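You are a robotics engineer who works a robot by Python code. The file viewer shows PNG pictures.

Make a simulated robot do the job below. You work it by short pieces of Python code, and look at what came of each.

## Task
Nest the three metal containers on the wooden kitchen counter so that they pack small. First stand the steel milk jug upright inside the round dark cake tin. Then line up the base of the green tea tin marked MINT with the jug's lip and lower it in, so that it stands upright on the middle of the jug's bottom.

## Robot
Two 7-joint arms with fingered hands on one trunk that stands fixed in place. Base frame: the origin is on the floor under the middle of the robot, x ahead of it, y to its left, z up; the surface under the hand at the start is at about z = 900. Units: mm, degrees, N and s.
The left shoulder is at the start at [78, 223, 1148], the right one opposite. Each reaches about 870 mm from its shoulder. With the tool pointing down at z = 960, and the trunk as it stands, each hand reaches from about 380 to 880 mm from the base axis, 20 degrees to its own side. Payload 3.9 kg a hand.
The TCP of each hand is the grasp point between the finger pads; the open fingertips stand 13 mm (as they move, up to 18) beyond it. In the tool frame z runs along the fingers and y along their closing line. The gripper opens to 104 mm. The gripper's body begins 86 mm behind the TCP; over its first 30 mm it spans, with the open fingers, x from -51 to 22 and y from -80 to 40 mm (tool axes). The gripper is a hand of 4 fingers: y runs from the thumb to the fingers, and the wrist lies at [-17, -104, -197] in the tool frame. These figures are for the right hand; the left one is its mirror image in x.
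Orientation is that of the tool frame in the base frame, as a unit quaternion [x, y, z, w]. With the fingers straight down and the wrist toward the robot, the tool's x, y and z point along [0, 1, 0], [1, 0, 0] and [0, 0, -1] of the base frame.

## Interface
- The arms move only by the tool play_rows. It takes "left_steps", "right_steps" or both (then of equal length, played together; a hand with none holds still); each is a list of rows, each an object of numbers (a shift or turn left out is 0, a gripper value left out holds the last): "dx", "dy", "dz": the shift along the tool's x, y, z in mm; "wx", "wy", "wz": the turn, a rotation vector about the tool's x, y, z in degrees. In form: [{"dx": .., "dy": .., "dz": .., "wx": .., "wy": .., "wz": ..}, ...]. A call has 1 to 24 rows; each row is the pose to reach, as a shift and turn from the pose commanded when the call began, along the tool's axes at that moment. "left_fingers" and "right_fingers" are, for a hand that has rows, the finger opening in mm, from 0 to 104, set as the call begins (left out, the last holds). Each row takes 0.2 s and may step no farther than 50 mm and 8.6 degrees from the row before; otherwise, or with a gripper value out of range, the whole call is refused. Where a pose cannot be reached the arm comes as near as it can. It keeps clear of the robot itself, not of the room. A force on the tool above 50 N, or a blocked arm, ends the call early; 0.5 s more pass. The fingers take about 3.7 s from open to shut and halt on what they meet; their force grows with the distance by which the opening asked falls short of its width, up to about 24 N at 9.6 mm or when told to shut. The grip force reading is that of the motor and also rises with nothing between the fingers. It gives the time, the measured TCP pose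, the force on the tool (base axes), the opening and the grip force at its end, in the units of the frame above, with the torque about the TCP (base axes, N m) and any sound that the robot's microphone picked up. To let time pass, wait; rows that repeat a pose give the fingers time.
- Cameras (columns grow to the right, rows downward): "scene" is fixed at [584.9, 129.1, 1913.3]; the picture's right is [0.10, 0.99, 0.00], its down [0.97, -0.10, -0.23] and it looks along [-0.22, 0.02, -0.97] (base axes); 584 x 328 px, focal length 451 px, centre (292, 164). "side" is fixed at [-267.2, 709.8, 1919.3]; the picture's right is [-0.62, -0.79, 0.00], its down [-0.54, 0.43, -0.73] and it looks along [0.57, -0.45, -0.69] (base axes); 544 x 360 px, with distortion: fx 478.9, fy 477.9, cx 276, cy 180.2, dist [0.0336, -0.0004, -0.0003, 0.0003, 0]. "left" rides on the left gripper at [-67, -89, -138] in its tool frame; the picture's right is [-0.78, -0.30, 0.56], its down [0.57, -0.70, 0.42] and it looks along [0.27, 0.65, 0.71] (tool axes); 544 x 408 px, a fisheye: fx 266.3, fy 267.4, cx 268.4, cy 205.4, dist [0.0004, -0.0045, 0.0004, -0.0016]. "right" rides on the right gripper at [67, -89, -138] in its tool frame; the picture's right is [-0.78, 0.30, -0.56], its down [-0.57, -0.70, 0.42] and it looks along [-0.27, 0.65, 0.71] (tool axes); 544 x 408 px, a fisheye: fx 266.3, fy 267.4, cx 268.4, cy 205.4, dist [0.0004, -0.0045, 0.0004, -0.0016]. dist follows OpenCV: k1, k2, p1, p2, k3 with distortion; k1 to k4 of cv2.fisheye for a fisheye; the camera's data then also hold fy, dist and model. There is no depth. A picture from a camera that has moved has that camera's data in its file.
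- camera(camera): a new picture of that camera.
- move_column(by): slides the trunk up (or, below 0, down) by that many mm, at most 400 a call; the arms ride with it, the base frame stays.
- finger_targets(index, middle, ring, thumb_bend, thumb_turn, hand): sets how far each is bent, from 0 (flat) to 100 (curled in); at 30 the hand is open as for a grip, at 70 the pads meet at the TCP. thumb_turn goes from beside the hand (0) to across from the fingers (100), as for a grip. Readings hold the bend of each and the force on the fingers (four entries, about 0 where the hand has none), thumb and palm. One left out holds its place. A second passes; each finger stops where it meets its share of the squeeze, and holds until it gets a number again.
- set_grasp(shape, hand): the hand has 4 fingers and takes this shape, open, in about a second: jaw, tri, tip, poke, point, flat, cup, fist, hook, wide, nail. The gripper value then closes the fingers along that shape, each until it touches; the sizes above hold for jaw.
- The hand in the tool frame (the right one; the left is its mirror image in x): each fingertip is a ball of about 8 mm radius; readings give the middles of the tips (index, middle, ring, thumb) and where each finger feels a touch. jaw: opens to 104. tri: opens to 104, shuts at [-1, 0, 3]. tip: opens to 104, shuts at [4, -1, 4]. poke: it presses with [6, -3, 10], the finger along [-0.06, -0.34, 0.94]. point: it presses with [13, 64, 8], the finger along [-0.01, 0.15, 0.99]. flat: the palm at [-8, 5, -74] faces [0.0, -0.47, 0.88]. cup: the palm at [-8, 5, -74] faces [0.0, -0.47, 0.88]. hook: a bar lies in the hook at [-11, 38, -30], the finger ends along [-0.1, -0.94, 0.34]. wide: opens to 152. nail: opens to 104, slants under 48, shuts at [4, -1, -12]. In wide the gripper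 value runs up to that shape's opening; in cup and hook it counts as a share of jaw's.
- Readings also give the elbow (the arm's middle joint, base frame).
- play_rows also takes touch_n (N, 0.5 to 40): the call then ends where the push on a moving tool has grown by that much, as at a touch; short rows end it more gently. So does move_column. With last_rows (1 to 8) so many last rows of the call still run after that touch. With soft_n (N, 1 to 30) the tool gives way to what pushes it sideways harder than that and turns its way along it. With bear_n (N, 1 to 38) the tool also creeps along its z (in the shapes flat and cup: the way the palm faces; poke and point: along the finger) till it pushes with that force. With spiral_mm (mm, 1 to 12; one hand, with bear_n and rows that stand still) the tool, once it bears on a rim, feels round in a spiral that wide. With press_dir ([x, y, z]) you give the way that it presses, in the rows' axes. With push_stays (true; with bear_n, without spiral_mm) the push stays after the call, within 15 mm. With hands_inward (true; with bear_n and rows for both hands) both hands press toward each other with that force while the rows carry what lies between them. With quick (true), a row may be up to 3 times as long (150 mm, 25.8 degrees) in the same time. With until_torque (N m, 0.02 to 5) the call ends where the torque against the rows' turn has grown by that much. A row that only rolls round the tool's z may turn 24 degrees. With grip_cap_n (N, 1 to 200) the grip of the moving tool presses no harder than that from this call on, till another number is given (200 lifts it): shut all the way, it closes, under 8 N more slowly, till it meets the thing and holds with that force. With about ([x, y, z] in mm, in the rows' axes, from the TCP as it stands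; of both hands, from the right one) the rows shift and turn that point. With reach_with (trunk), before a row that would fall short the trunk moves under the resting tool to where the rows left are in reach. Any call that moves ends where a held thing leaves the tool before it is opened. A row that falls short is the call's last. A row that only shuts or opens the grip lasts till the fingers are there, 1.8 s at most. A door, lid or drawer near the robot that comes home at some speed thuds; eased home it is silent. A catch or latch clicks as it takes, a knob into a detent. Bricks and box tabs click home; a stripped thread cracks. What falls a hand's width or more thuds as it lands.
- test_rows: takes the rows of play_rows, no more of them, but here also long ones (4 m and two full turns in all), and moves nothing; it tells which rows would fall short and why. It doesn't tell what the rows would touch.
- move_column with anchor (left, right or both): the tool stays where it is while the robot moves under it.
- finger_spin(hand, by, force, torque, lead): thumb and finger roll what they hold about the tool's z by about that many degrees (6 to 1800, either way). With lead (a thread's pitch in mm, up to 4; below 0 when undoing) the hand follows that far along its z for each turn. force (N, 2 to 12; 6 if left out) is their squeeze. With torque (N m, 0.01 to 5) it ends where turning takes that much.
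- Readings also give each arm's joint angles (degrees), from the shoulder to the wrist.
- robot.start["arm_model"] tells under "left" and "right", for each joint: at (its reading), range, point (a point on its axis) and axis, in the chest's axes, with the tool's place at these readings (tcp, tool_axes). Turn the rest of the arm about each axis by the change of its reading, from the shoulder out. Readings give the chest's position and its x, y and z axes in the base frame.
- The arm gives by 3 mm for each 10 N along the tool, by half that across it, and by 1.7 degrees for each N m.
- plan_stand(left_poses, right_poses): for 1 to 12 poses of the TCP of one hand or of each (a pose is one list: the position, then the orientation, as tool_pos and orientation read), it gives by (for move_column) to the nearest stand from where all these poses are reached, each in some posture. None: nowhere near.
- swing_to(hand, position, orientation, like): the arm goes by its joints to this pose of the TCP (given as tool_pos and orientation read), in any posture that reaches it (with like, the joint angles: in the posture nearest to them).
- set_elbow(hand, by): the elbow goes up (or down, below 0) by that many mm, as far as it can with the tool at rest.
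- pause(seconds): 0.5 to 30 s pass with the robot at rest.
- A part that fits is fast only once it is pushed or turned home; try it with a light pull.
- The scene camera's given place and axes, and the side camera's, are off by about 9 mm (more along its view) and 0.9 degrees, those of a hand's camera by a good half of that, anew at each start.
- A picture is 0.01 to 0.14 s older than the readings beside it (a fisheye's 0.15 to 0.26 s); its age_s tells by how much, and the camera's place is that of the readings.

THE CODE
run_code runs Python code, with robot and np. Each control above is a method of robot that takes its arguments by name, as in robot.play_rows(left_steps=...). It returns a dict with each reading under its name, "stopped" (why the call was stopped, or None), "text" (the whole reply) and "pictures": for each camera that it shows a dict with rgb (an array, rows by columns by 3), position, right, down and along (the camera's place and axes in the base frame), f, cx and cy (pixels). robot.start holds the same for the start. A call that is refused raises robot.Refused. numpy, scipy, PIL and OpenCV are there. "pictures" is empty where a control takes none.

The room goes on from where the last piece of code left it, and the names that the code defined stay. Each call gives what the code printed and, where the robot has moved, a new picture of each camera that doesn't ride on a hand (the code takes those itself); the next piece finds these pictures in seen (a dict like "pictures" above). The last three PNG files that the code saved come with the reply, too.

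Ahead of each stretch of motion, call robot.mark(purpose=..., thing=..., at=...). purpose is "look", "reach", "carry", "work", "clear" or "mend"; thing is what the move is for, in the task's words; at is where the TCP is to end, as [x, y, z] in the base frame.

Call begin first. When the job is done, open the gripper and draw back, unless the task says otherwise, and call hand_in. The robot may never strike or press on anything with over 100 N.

Request:
begin()

```text
The code runs in /workdir/runs/start0.
time_s: 0.0
left_tool_pos: [471.3, 382.9, 1228.9]
left_orientation: [0.707, 0.707, 0.0, -0.001]
left_wrist_force: [-1.3, -0.2, -0.1]
left_wrist_torque: [0.01, -0.02, 0.0]
left_grip_width: 103.6
left_gripper_force: 0.1
left_shape: jaw
left_bend: [30.0, 30.0, 30.0, 30.0, 98.0]
left_finger forces: [0.0, 0.0, 0.0, 0.0, 0.0, 0.0]
left_fingertips: [[-12.4, 58.8, 3.3], [11.1, 60.3, 4.5], [35.3, 59.6, -0.3], [0.3, -60.2, 0.9]]
left_joint angles: [22.5, 93.2, 23.3, 115.8, 93.7, -97.1, 32.8]
left_elbow: [124.6, 506.1, 1191.2]
right_tool_pos: [570.1, -23.1, 1261.5]
right_orientation: [0.707, 0.707, 0.0, -0.001]
right_wrist_force: [1.0, 0.0, -0.3]
right_wrist_torque: [0.0, -0.02, -0.03]
right_grip_width: 103.9
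right_gripper_force: 0.1
right_shape: jaw
right_bend: [30.0, 30.0, 30.0, 30.0, 98.0]
right_finger forces: [0.0, 0.1, 0.1, 0.0, 0.0, 0.0]
right_fingertips: [[12.2, 58.8, 2.2], [-11.1, 59.2, 3.9], [-35.0, 59.1, 0.1], [0.2, -59.1, 0.8]]
right_joint angles: [106.4, 48.3, -53.5, 75.6, -104.0, 99.8, -132.3]
right_elbow: [334.9, -311.3, 1296.2]
trunk travel left (down, up): [-599.0, 341.0]
chest position: [0.7, -0.5, 1146.3]
chest axes: [[1.0, -0.0002, -0.0002], [0.0002, 1.0, -0.0001], [0.0002, 0.0001, 1.0]]
at 0 s; pictures: scene, side
```

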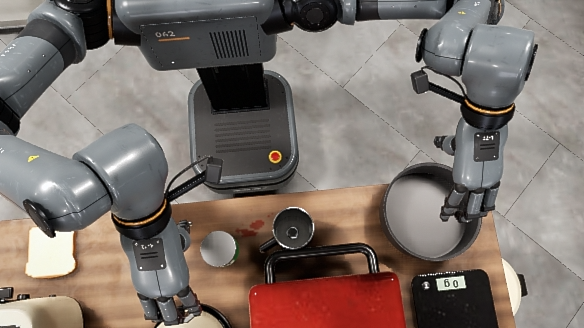

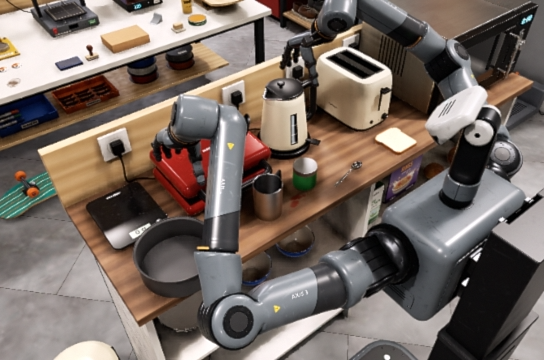

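```python
import numpy as np, cv2
from PIL import Image
print(robot.start.keys())
print(robot.start['arm_model'])
P={}
for c in ['scene','side','left','right']:
    r=robot.camera(camera=c)
    p=r['pictures'][c]; P[c]=p
    print(c,{k:v for k,v in p.items() if k!='rgb'})
def up(p,name,box=None,s=2):
    im=Image.fromarray(np.asarray(p['rgb']).astype(np.uint8))
    if box: im=im.crop(box)
    im=im.resize((int(im.width*s),int(im.height*s)),Image.BICUBIC); im.save(name)
up(P['scene'],'a.png',(170,140,520,328),4)
up(P['left'],'b.png',None,2)
up(P['right'],'c.png',None,2)
```

```text
dict_keys(['stopped', 'text', 'time_s', 'left_tool_pos', 'left_orientation', 'left_wrist_force', 'left_wrist_torque', 'left_grip_width', 'left_gripper_force', 'left_shape', 'left_bend', 'left_finger forces', 'left_fingertips', 'left_joint angles', 'left_elbow', 'right_tool_pos', 'right_orientation', 'right_wrist_force', 'right_wrist_torque', 'right_grip_width', 'right_gripper_force', 'right_shape', 'right_bend', 'right_finger forces', 'right_fingertips', 'right_joint angles', 'right_elbow', 'trunk travel left (down, up)', 'chest position', 'chest axes', 'pictures', 'arm_model'])
{'left': {'at': [22.5, 93.21, 23.27, 115.79, 93.68, -97.08, 32.79], 'range': [[-66.0, 170.0], [-23.0, 147.0], [-147.0, 147.0], [2.0, 144.0], [-164.0, 164.0], [-115.0, 115.0], [-172.0, 172.0]], 'point': [[69.8, 153.4, 0.1], [77.7, 222.5, 1.6], [85.7, 308.6, 8.0], [125.3, 506.1, 43.8], [201.4, 472.5, 120.4], [365.2, 399.6, 279.7], [398.3, 399.6, 235.7]], 'axis': [[0.0001, -0.9553, -0.2956], [0.9238, -0.1131, 0.3657], [-0.0924, -0.993, -0.0737], [0.7063, -0.0132, -0.7078], [-0.5917, 0.5378, -0.6005], [-0.4331, -0.8404, -0.3259], [-0.6019, 0.0005, 0.7986]], 'slides': [False, False, False, False, False, False, False], 'tcp':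 [469.6, 382.7, 83.1], 'tool_axes': [[0.0007, 1.0, -0.0001], [1.0, -0.0007, 0.0], [0.0, -0.0001, -1.0]]}, 'right': {'at': [106.36, 48.33, -53.45, 75.64, -103.97, 99.81, -132.32], 'range': [[-66.0, 170.0], [-23.0, 147.0], [-147.0, 147.0], [2.0, 144.0], [-164.0, 164.0], [-115.0, 115.0], [-172.0, 172.0]], 'point': [[69.8, -153.7, 0.1], [89.5, -215.4, 25.2], [160.7, -252.1, 58.5], [333.8, -312.1, 149.6], [402.4, -251.2, 215.7], [465.1, -40.9, 312.4], [498.2, -40.9, 268.5]], 'axis': [[-0.0001, -0.9554, 0.2954], [0.2819, -0.2834, -0.9166], [0.8211, -0.4229, 0.3833], [-0.522, -0.2848, 0.804], [0.4273, 0.7284, 0.5355], [-0.5903, 0.6734, -0.445], [0.6019, -0.0001, -0.7986]], 'slides': [False, False, False, False, False, False, False], 'tcp': [569.6, -24.1, 115.9], 'tool_axes': [[0.0002, 1.0, 0.0001], [1.0, -0.0002, 0.0001], [0.0001, 0.0001, -1.0]]}}
scene {'position': array([ 584.9,  129.1, 1913.3]), 'right': array([0.1042, 0.9946, 0.    ]), 'down': array([ 0.9689, -0.1015, -0.2258]), 'along': array([-0.2246,  0.0235, -0.9742]), 'f': 450.6, 'cx': 292.0, 'cy': 164.0, 'age_s': 0.035}
side {'position': array([-267.2,  709.8, 1919.3]), 'right': array([-0.6186, -0.7857,  0.    ]), 'down': array([-0.5402,  0.4253, -0.7261]), 'along': array([ 0.5705, -0.4492, -0.6875]), 'f': 478.9, 'cx': 276.0, 'cy': 180.2, 'fy': 477.9, 'dist': array([ 0.0336, -0.0004, -0.0003,  0.0003,  0.    ]), 'model': 'radial', 'age_s': 0.024}
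left {'position': array([ 380.5,  314.8, 1367.2]), 'right': array([-0.2972, -0.7767, -0.5553]), 'down': array([-0.7011,  0.5724, -0.4253]), 'along': array([ 0.6481,  0.2629, -0.7147]), 'f': 266.3, 'cx': 268.4, 'cy': 205.4, 'fy': 267.4, 'dist': array([ 0.0004, -0.0045,  0.0004, -0.0016]), 'model': 'fisheye', 'age_s': 0.174}
right {'position': array([ 480.9,   44.9, 1398.8]), 'right': array([ 0.2973, -0.7751,  0.5575]), 'down': array([-0.7005, -0.5739, -0.4241]), 'along': array([ 0.6487, -0.2645, -0.7135]), 'f': 266.3, 'cx': 268.4, 'cy': 205.4, 'fy': 267.4, 'dist': array([ 0.0004, -0.0045,  0.0004, -0.0016]), 'model': 'fisheye', 'age_s': 0.203}
at 0 s; pictures: a.png, b.png, c.png
```

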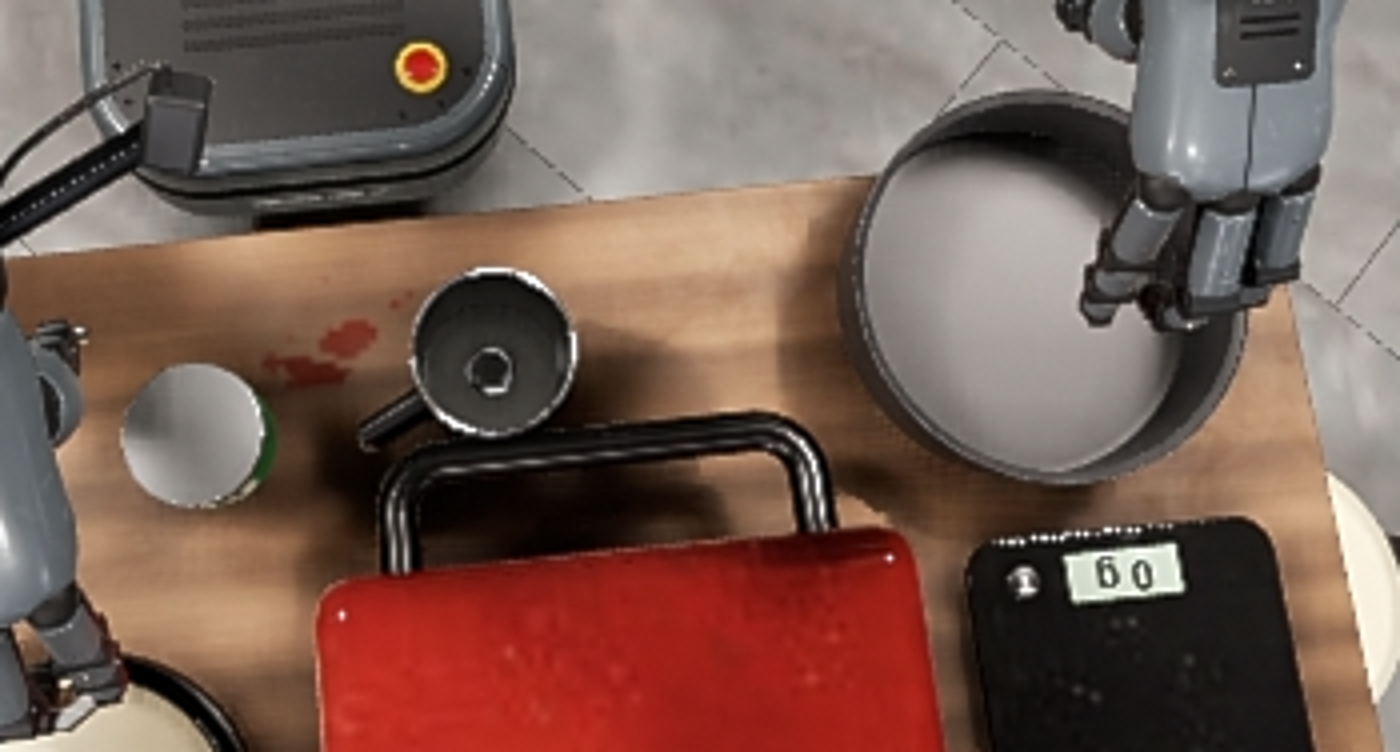

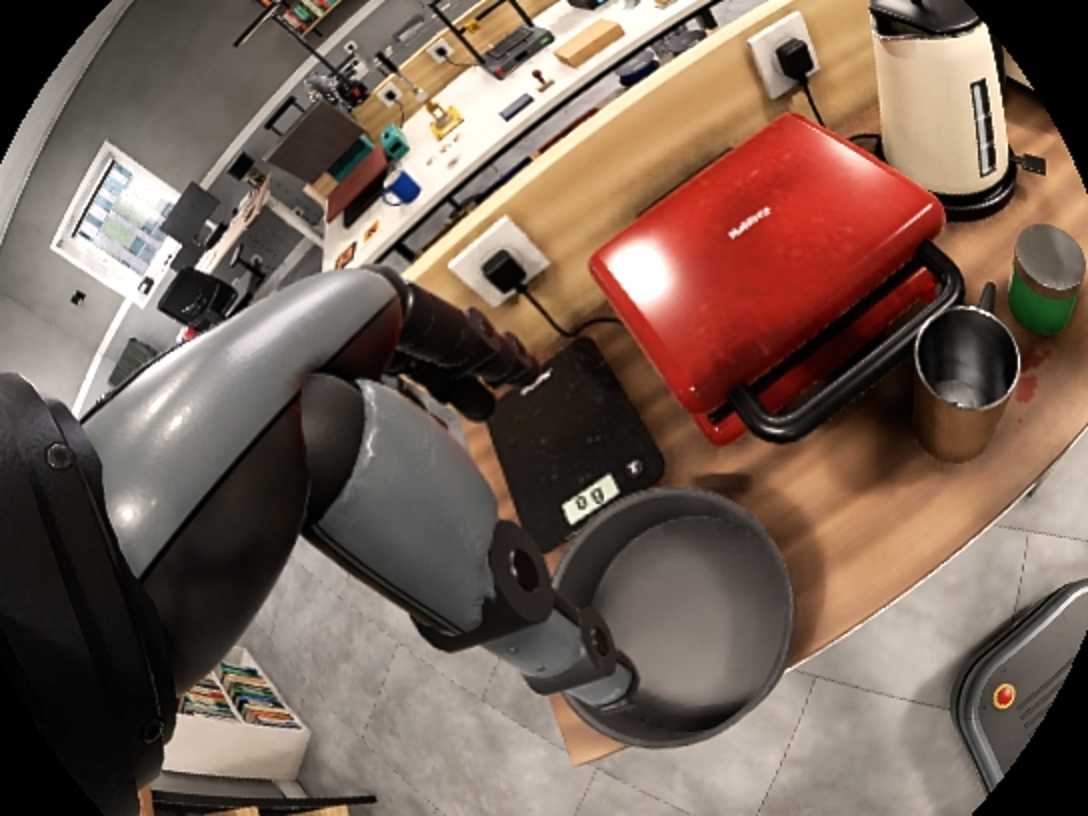

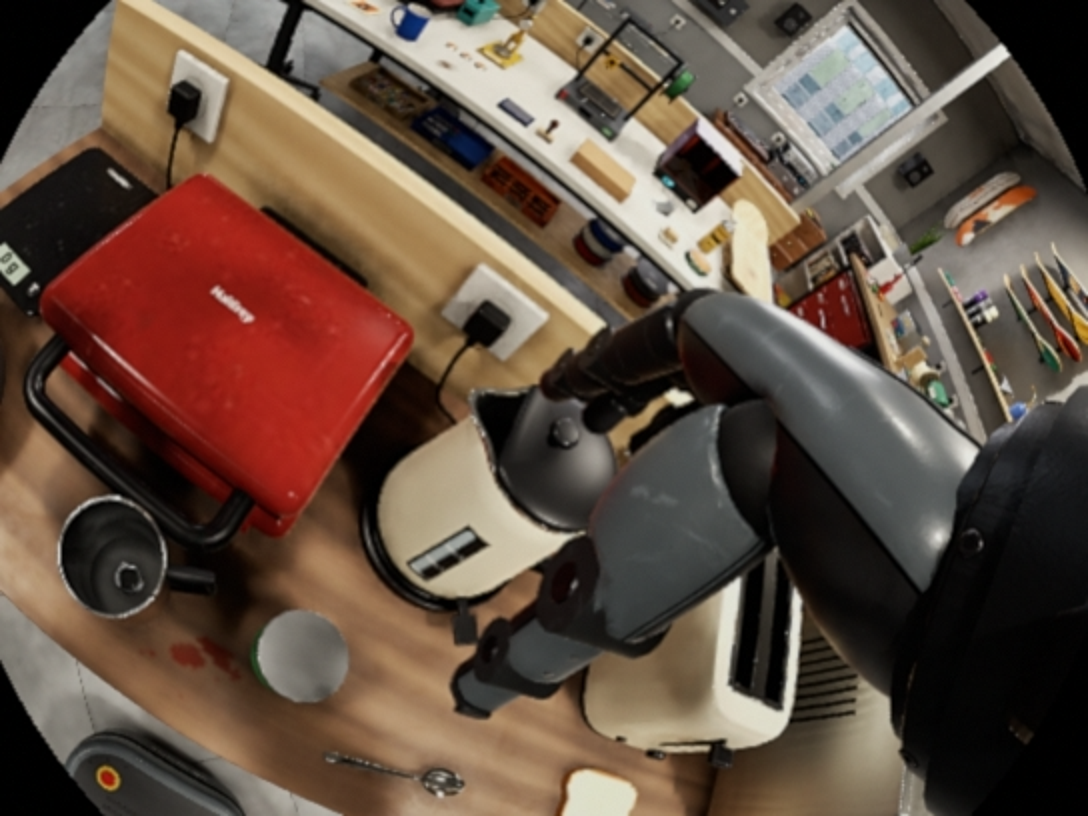

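```python
up(P['side'],'a.png',(230,140,350,240),10)
up(P['left'],'b.png',(430,90,544,250),7)
up(P['right'],'c.png',(10,225,190,365),7)
```

```text
at 0 s; pictures: a.png, b.png, c.png
```

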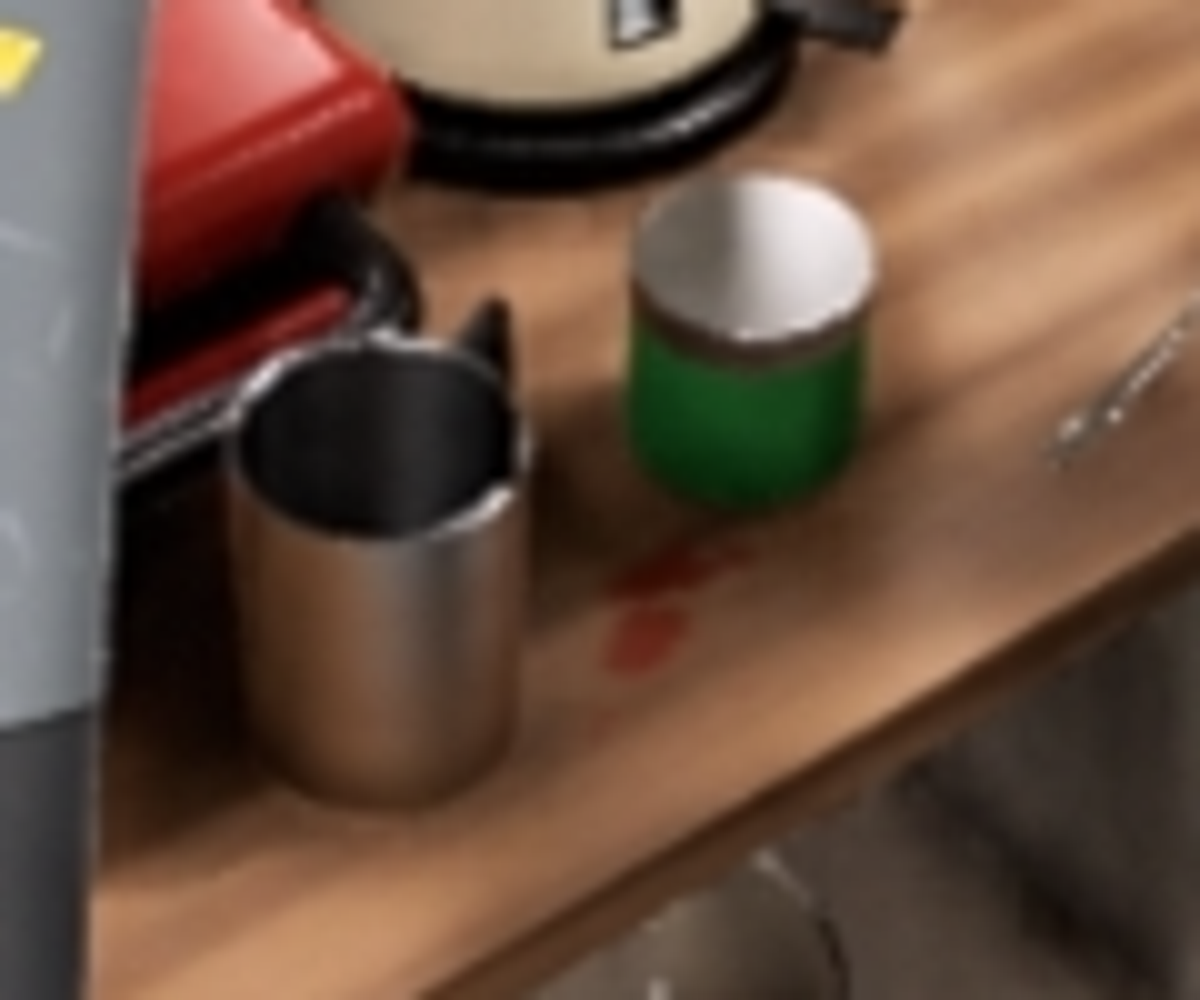

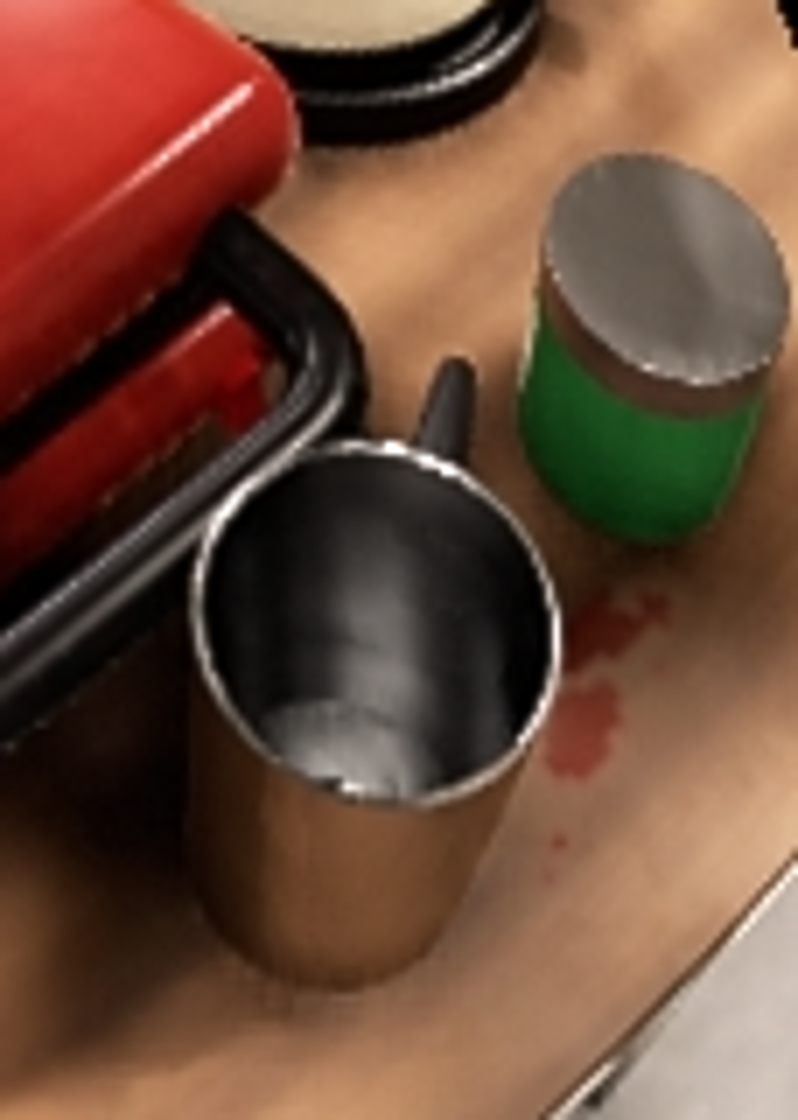

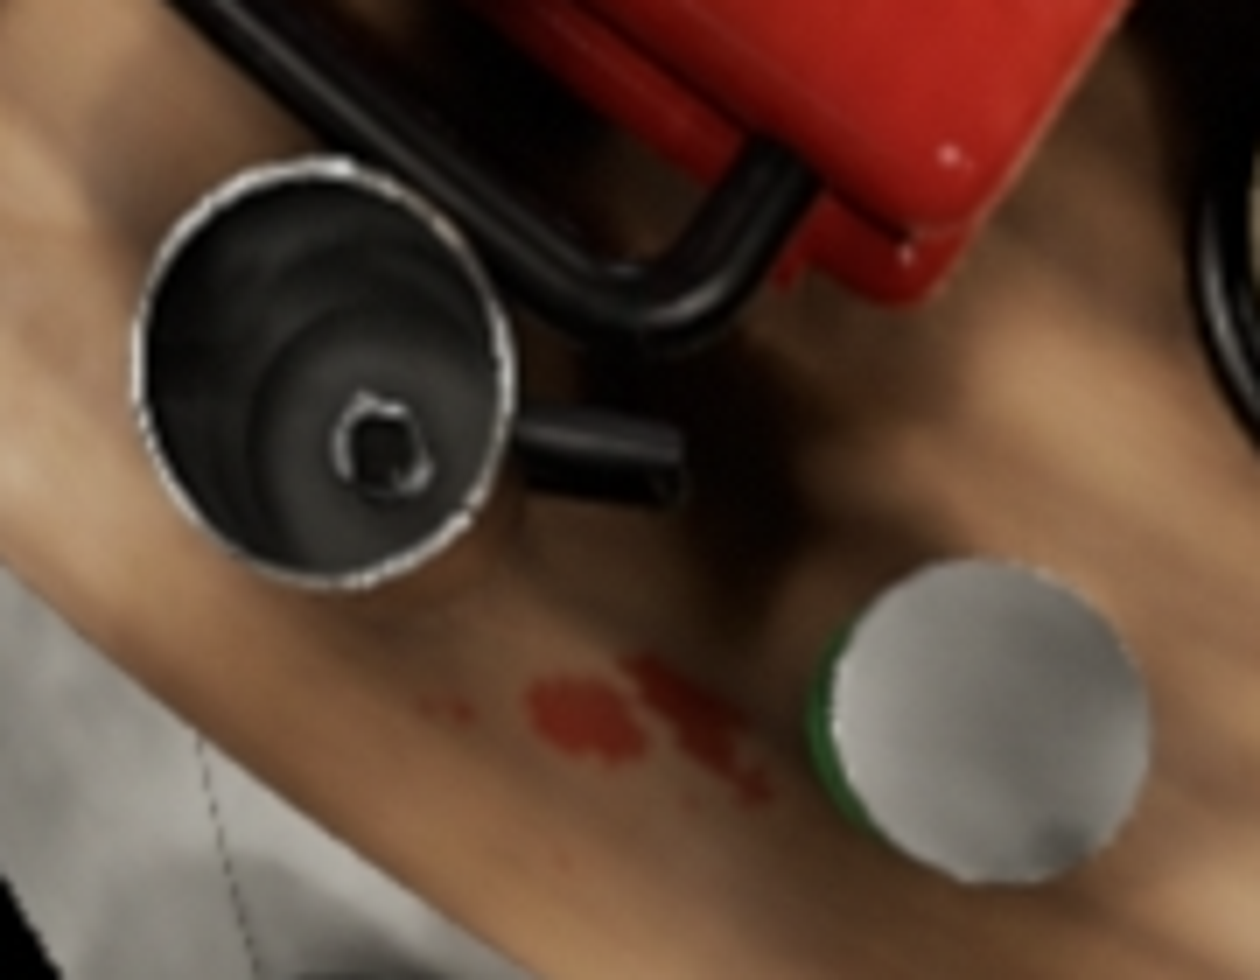

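```python
def avg(c,n=8):
    ims=[]
    for i in range(n):
        p=robot.camera(camera=c)['pictures'][c]; ims.append(np.asarray(p['rgb']).astype(float))
    p=dict(p); p['rgb']=np.mean(ims,0); print(c,np.std(ims,0).mean())
    return p
A={c:avg(c) for c in P}
def up(p,name,box=None,s=2,g=1.0):
    a=np.clip(np.asarray(p['rgb']).astype(float),0,255)
    a=255*(a/255)**g
    im=Image.fromarray(a.astype(np.uint8))
    if box: im=im.crop(box)
    im=im.resize((int(im.width*s),int(im.height*s)),Image.LANCZOS)
    if name: im.save(name)
    return im
up(A['scene'],'a.png',(255,200,325,260),16,0.6)
up(A['left'],'b.png',(450,145,520,215),14,0.7)
up(A['right'],'c.png',(22,240,112,315),13,0.6)
```

```text
scene 0.6875095695234386
side 0.698249943972601
left 6.293375210085249
right 4.003307386905828
at 0 s; pictures: a.png, b.png, c.png
```

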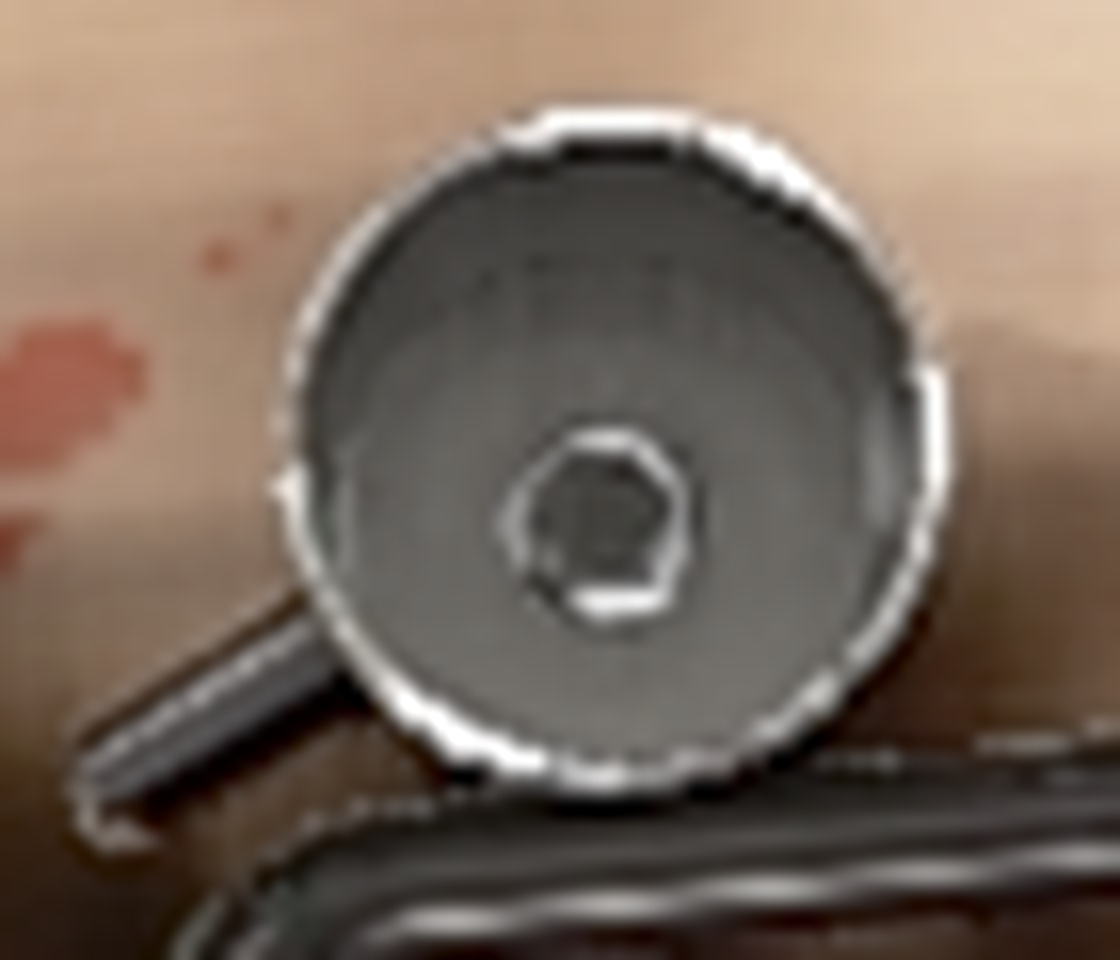

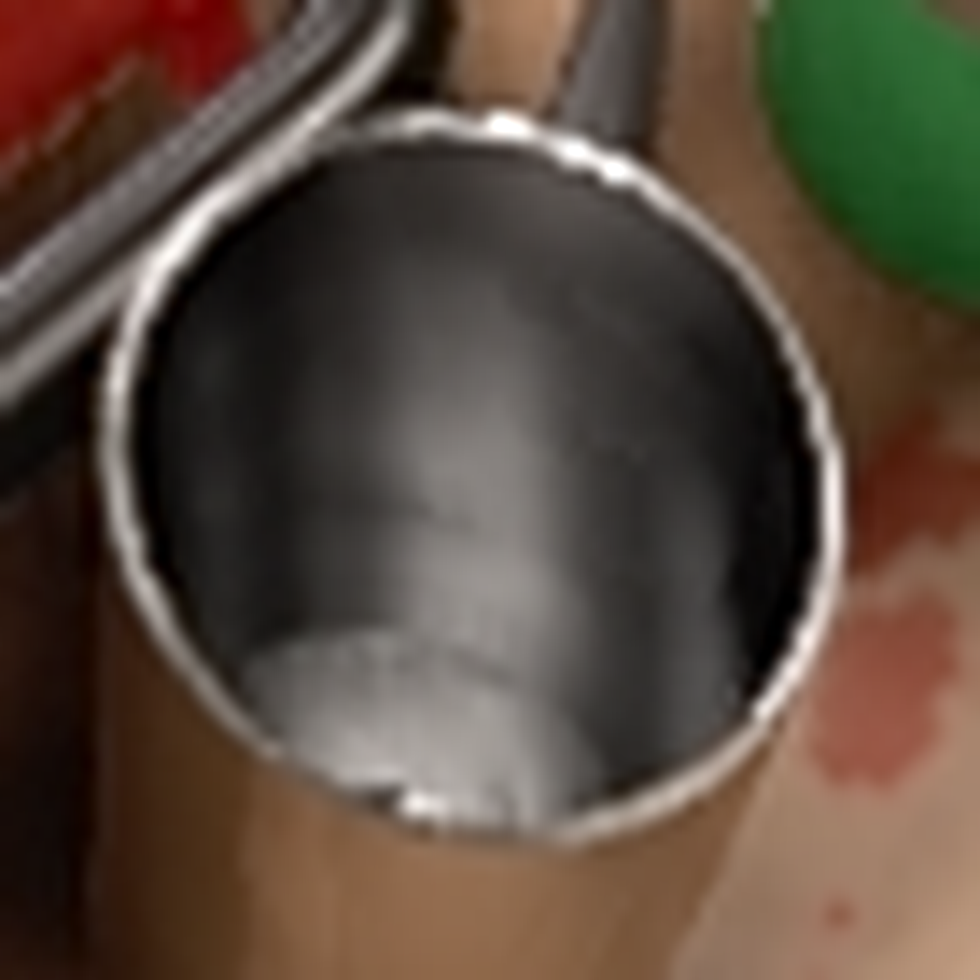

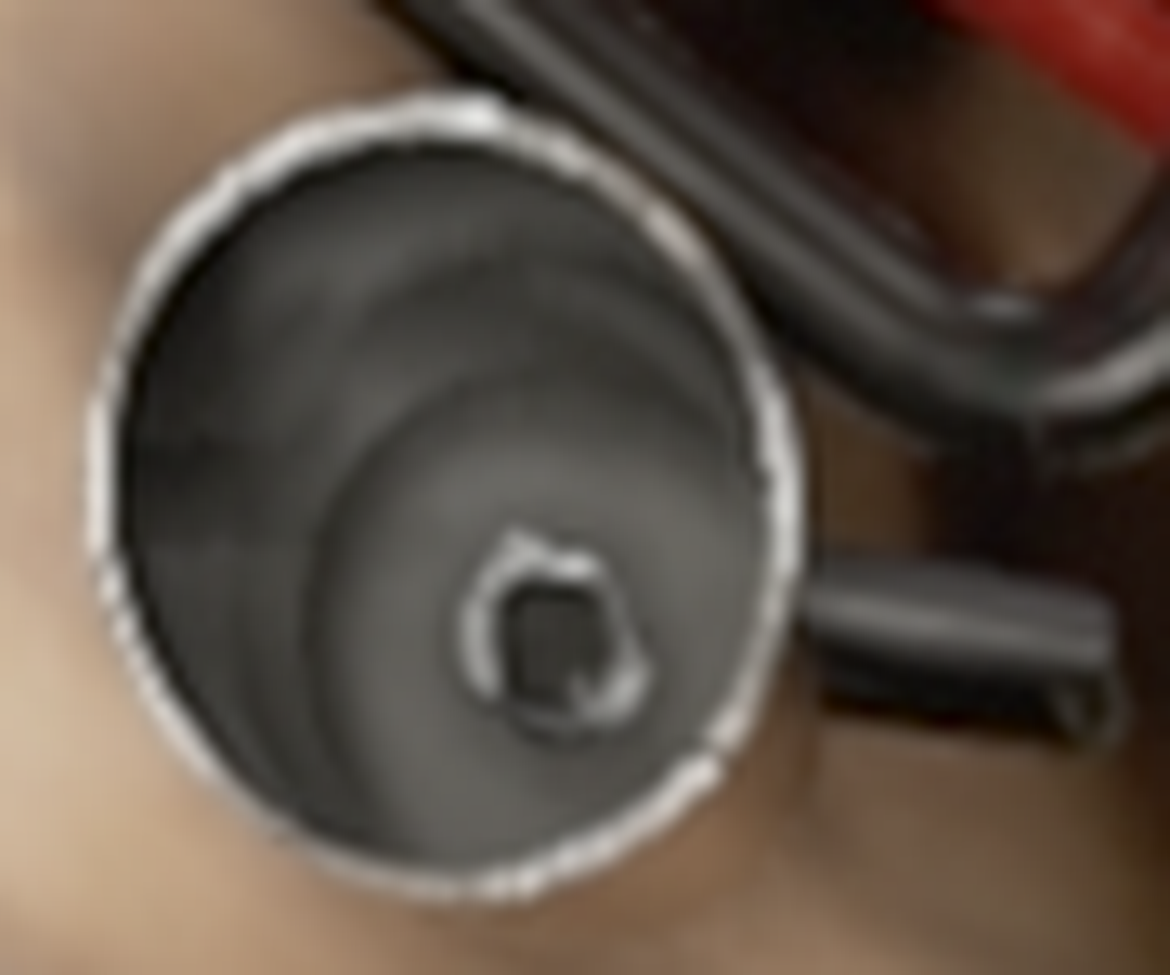

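```python
from scipy.optimize import least_squares
from scipy.spatial.transform import Rotation as Rot
def Rcam(p):
    R=np.array([p['right'],p['down'],p['along']],float)
    u,s,vt=np.linalg.svd(R); return u@vt
def proj(p,X):
    X=np.atleast_2d(np.asarray(X,float)); c=(X-np.asarray(p['position']))@Rcam(p).T
    fx=p['f']; fy=p.get('fy',fx); m=p.get('model')
    if m=='fisheye':
        r=np.hypot(c[:,0],c[:,1]); th=np.arctan2(r,c[:,2]); k=p['dist']
        td=th*(1+k[0]*th**2+k[1]*th**4+k[2]*th**6+k[3]*th**8)
        x=c[:,0]/np.maximum(r,1e-9)*td; y=c[:,1]/np.maximum(r,1e-9)*td
    else:
        x=c[:,0]/c[:,2]; y=c[:,1]/c[:,2]
        if m=='radial':
            k1,k2,p1,p2,k3=p['dist']; r2=x*x+y*y; d=1+k1*r2+k2*r2**2+k3*r2**3
            x,y=x*d+2*p1*x*y+p2*(r2+2*x*x), y*d+p1*(r2+2*y*y)+2*p2*x*y
    return np.c_[fx*x+p['cx'],fy*y+p['cy']]
def ray(p,uv):
    uv=np.atleast_2d(np.asarray(uv,float)); fx=p['f']; fy=p.get('fy',fx); m=p.get('model')
    x=(uv[:,0]-p['cx'])/fx; y=(uv[:,1]-p['cy'])/fy
    if m=='fisheye':
        td=np.hypot(x,y); th=td.copy(); k=p['dist']
        for i in range(20): th=td/(1+k[0]*th**2+k[1]*th**4+k[2]*th**6+k[3]*th**8)
        s=np.sin(th)/np.maximum(td,1e-9); d=np.c_[x*s,y*s,np.cos(th)]
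    else:
        if m=='radial':
            K=np.array([[fx,0,p['cx']],[0,fy,p['cy']],[0,0,1]])
            q=cv2.undistortPoints(uv.reshape(-1,1,2),K,np.asarray(p['dist'],float)).reshape(-1,2); x,y=q.T
        d=np.c_[x,y,np.ones_like(x)]
    d=d@Rcam(p); return d/np.linalg.norm(d,axis=1)[:,None]
def onz(p,uv,z):
    d=ray(p,uv); o=np.asarray(p['position']); return o+d*((z-o[2])/d[:,2])[:,None]
def tri(obs):
    M=np.zeros((3,3)); b=np.zeros(3)
    for p,uv in obs:
        d=ray(p,uv)[0]; Q=np.eye(3)-np.outer(d,d); M+=Q; b+=Q@np.asarray(p['position'])
    X=np.linalg.solve(M,b)
    return X.round(1),[ (proj(p,X)[0]-uv).round(1).tolist() for p,uv in obs]
def cp(box,s,pts): # crop px -> image px (edge convention)
    return np.asarray(pts,float)/s+np.asarray(box[:2])
S,D,L,R_=A['scene'],A['side'],A['left'],A['right']
print('jug rim',tri([(S,cp((255,200),16,(615,448))),(D,cp((230,140),10,(377,438))),(L,cp((450,145),14,(472,478))),(R_,cp((22,240),13,(445,497)))]))
print('tin top',tri([(S,cp((170,140),4,(193,435))),(D,cp((230,140),10,(754,257))),(L,cp((430,90),7,(667,268))),(R_,cp((10,225),7,(992,722)))]))
print('ring',tri([(S,cp((255,200),16,(600,522))),(R_,cp((22,240),13,(555,640)))]))
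print('stain',tri([(S,cp((170,140),4,(348,338))),(D,cp((230,140),10,(648,640))),(L,cp((430,90),7,(585,730))),(R_,cp((10,225),7,(585,720)))]))
print('stain LR',tri([(L,cp((430,90),7,(585,730))),(R_,cp((10,225),7,(585,720)))]))
print('jug rim LR',tri([(L,cp((450,145),14,(472,478))),(R_,cp((22,240),13,(445,497)))]))
print('tin top LR',tri([(L,cp((430,90),7,(667,268))),(R_,cp((10,225),7,(992,722)))]))
up(S,'a.png',(370,150,500,275),8,0.8)
up(L,'b.png',(260,230,420,390),7,0.8)
up(D,'c.png',(110,195,250,325),8,0.8)
```

```text
jug rim (array([ 502.5,  137.2, 1003.4]), [[-1.7, -1.9], [-1.2, -1.5], [-1.9, 3.3], [1.7, 0.9]])
tin top (array([525.3, -20.6, 969.7]), [[-1.4, -2.1], [-1.5, -1.9], [-1.0, 4.2], [2.3, 0.7]])
ring (array([504.4, 140.2, 895.2]), [[0.7, -1.4], [1.6, -0.7]])
stain (array([475.9,  58.6, 895.1]), [[-1.2, -2.1], [-1.3, -1.8], [-2.0, 3.9], [2.7, 1.0]])
stain LR (array([474.5,  62.5, 917.7]), [[-0.3, -0.2], [-0.0, 0.4]])
jug rim LR (array([ 500.8,  137. , 1015.3]), [[-0.3, -0.2], [-0.1, 0.4]])
tin top LR (array([522.5, -14.2, 988.4]), [[-0.0, -0.0], [-0.0, 0.1]])
at 0 s; pictures: a.png, b.png, c.png
```

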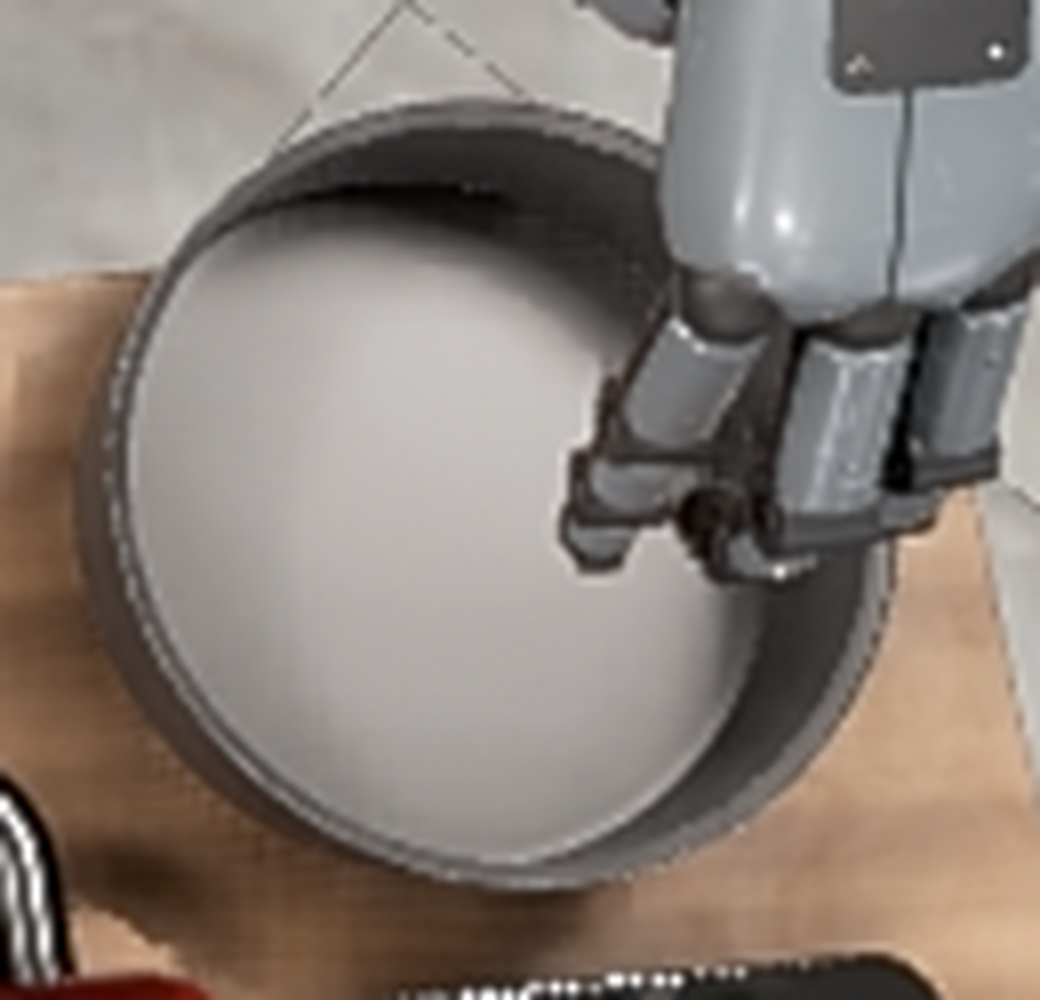

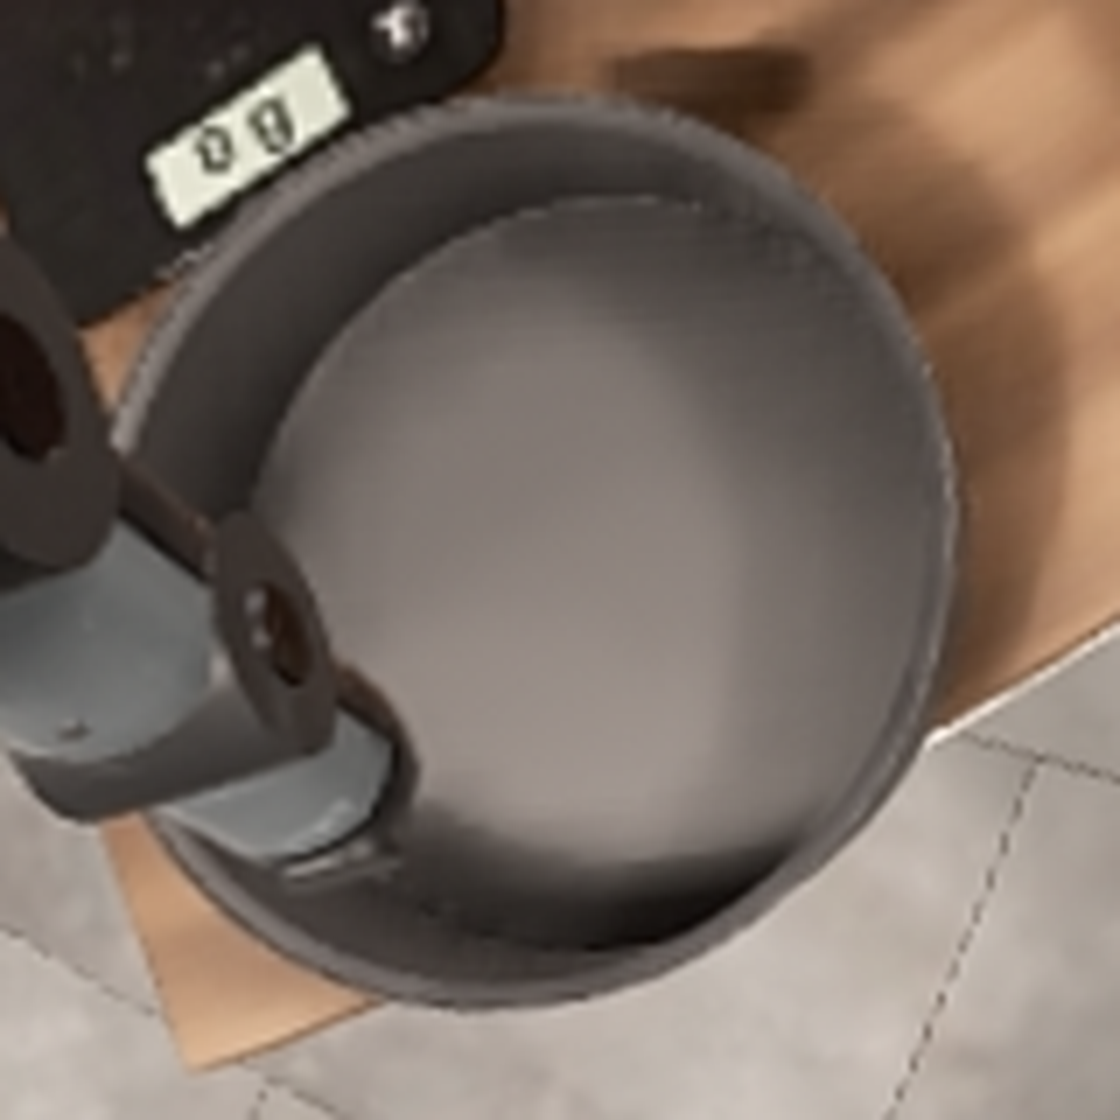

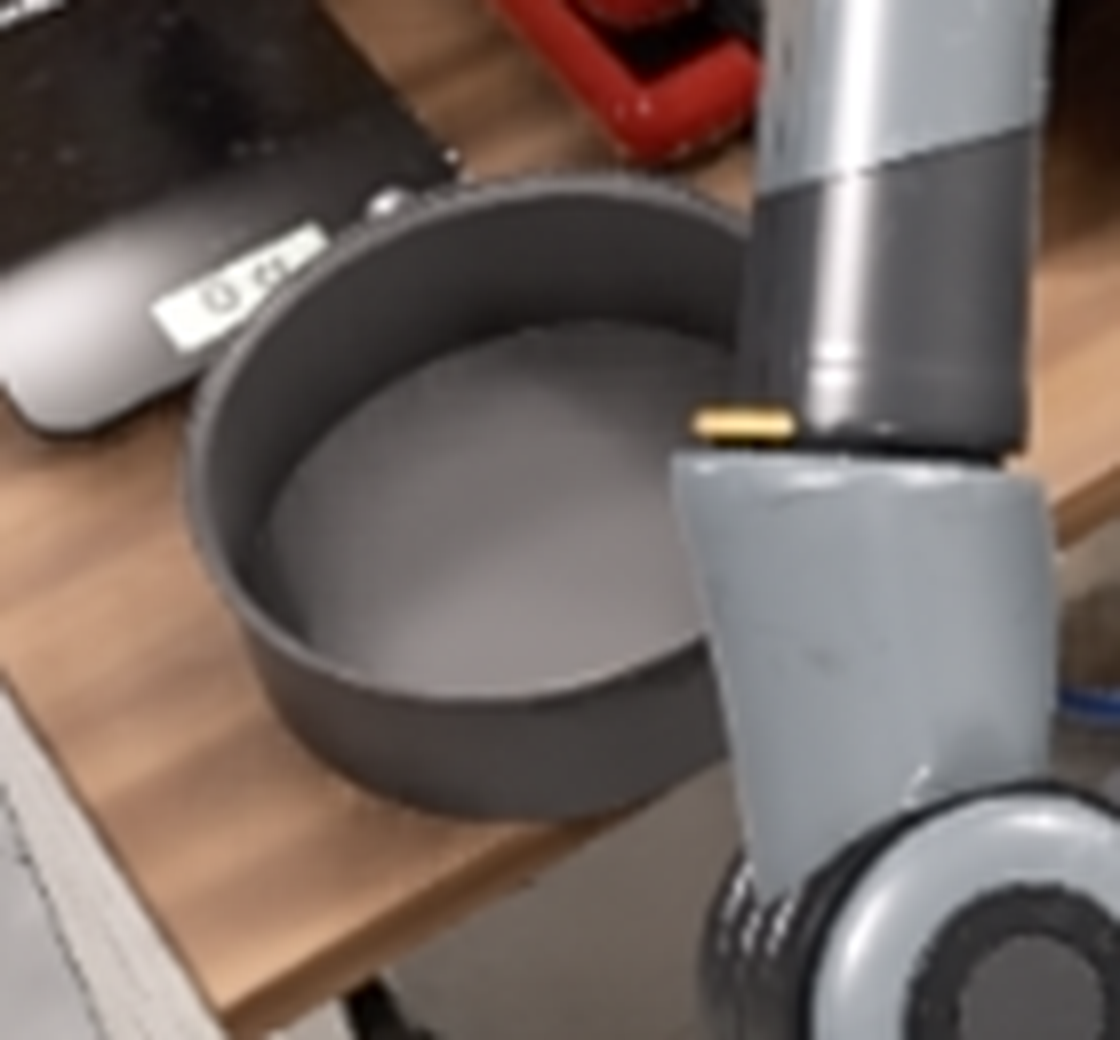

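```python
up(D,'a.png',(60,60,300,330),5,0.8)
up(D,'b.png',(210,40,450,280),5,0.8)
up(S,'c.png',None,3,0.8)
```

```text
at 0 s; pictures: a.png, b.png, c.png
```

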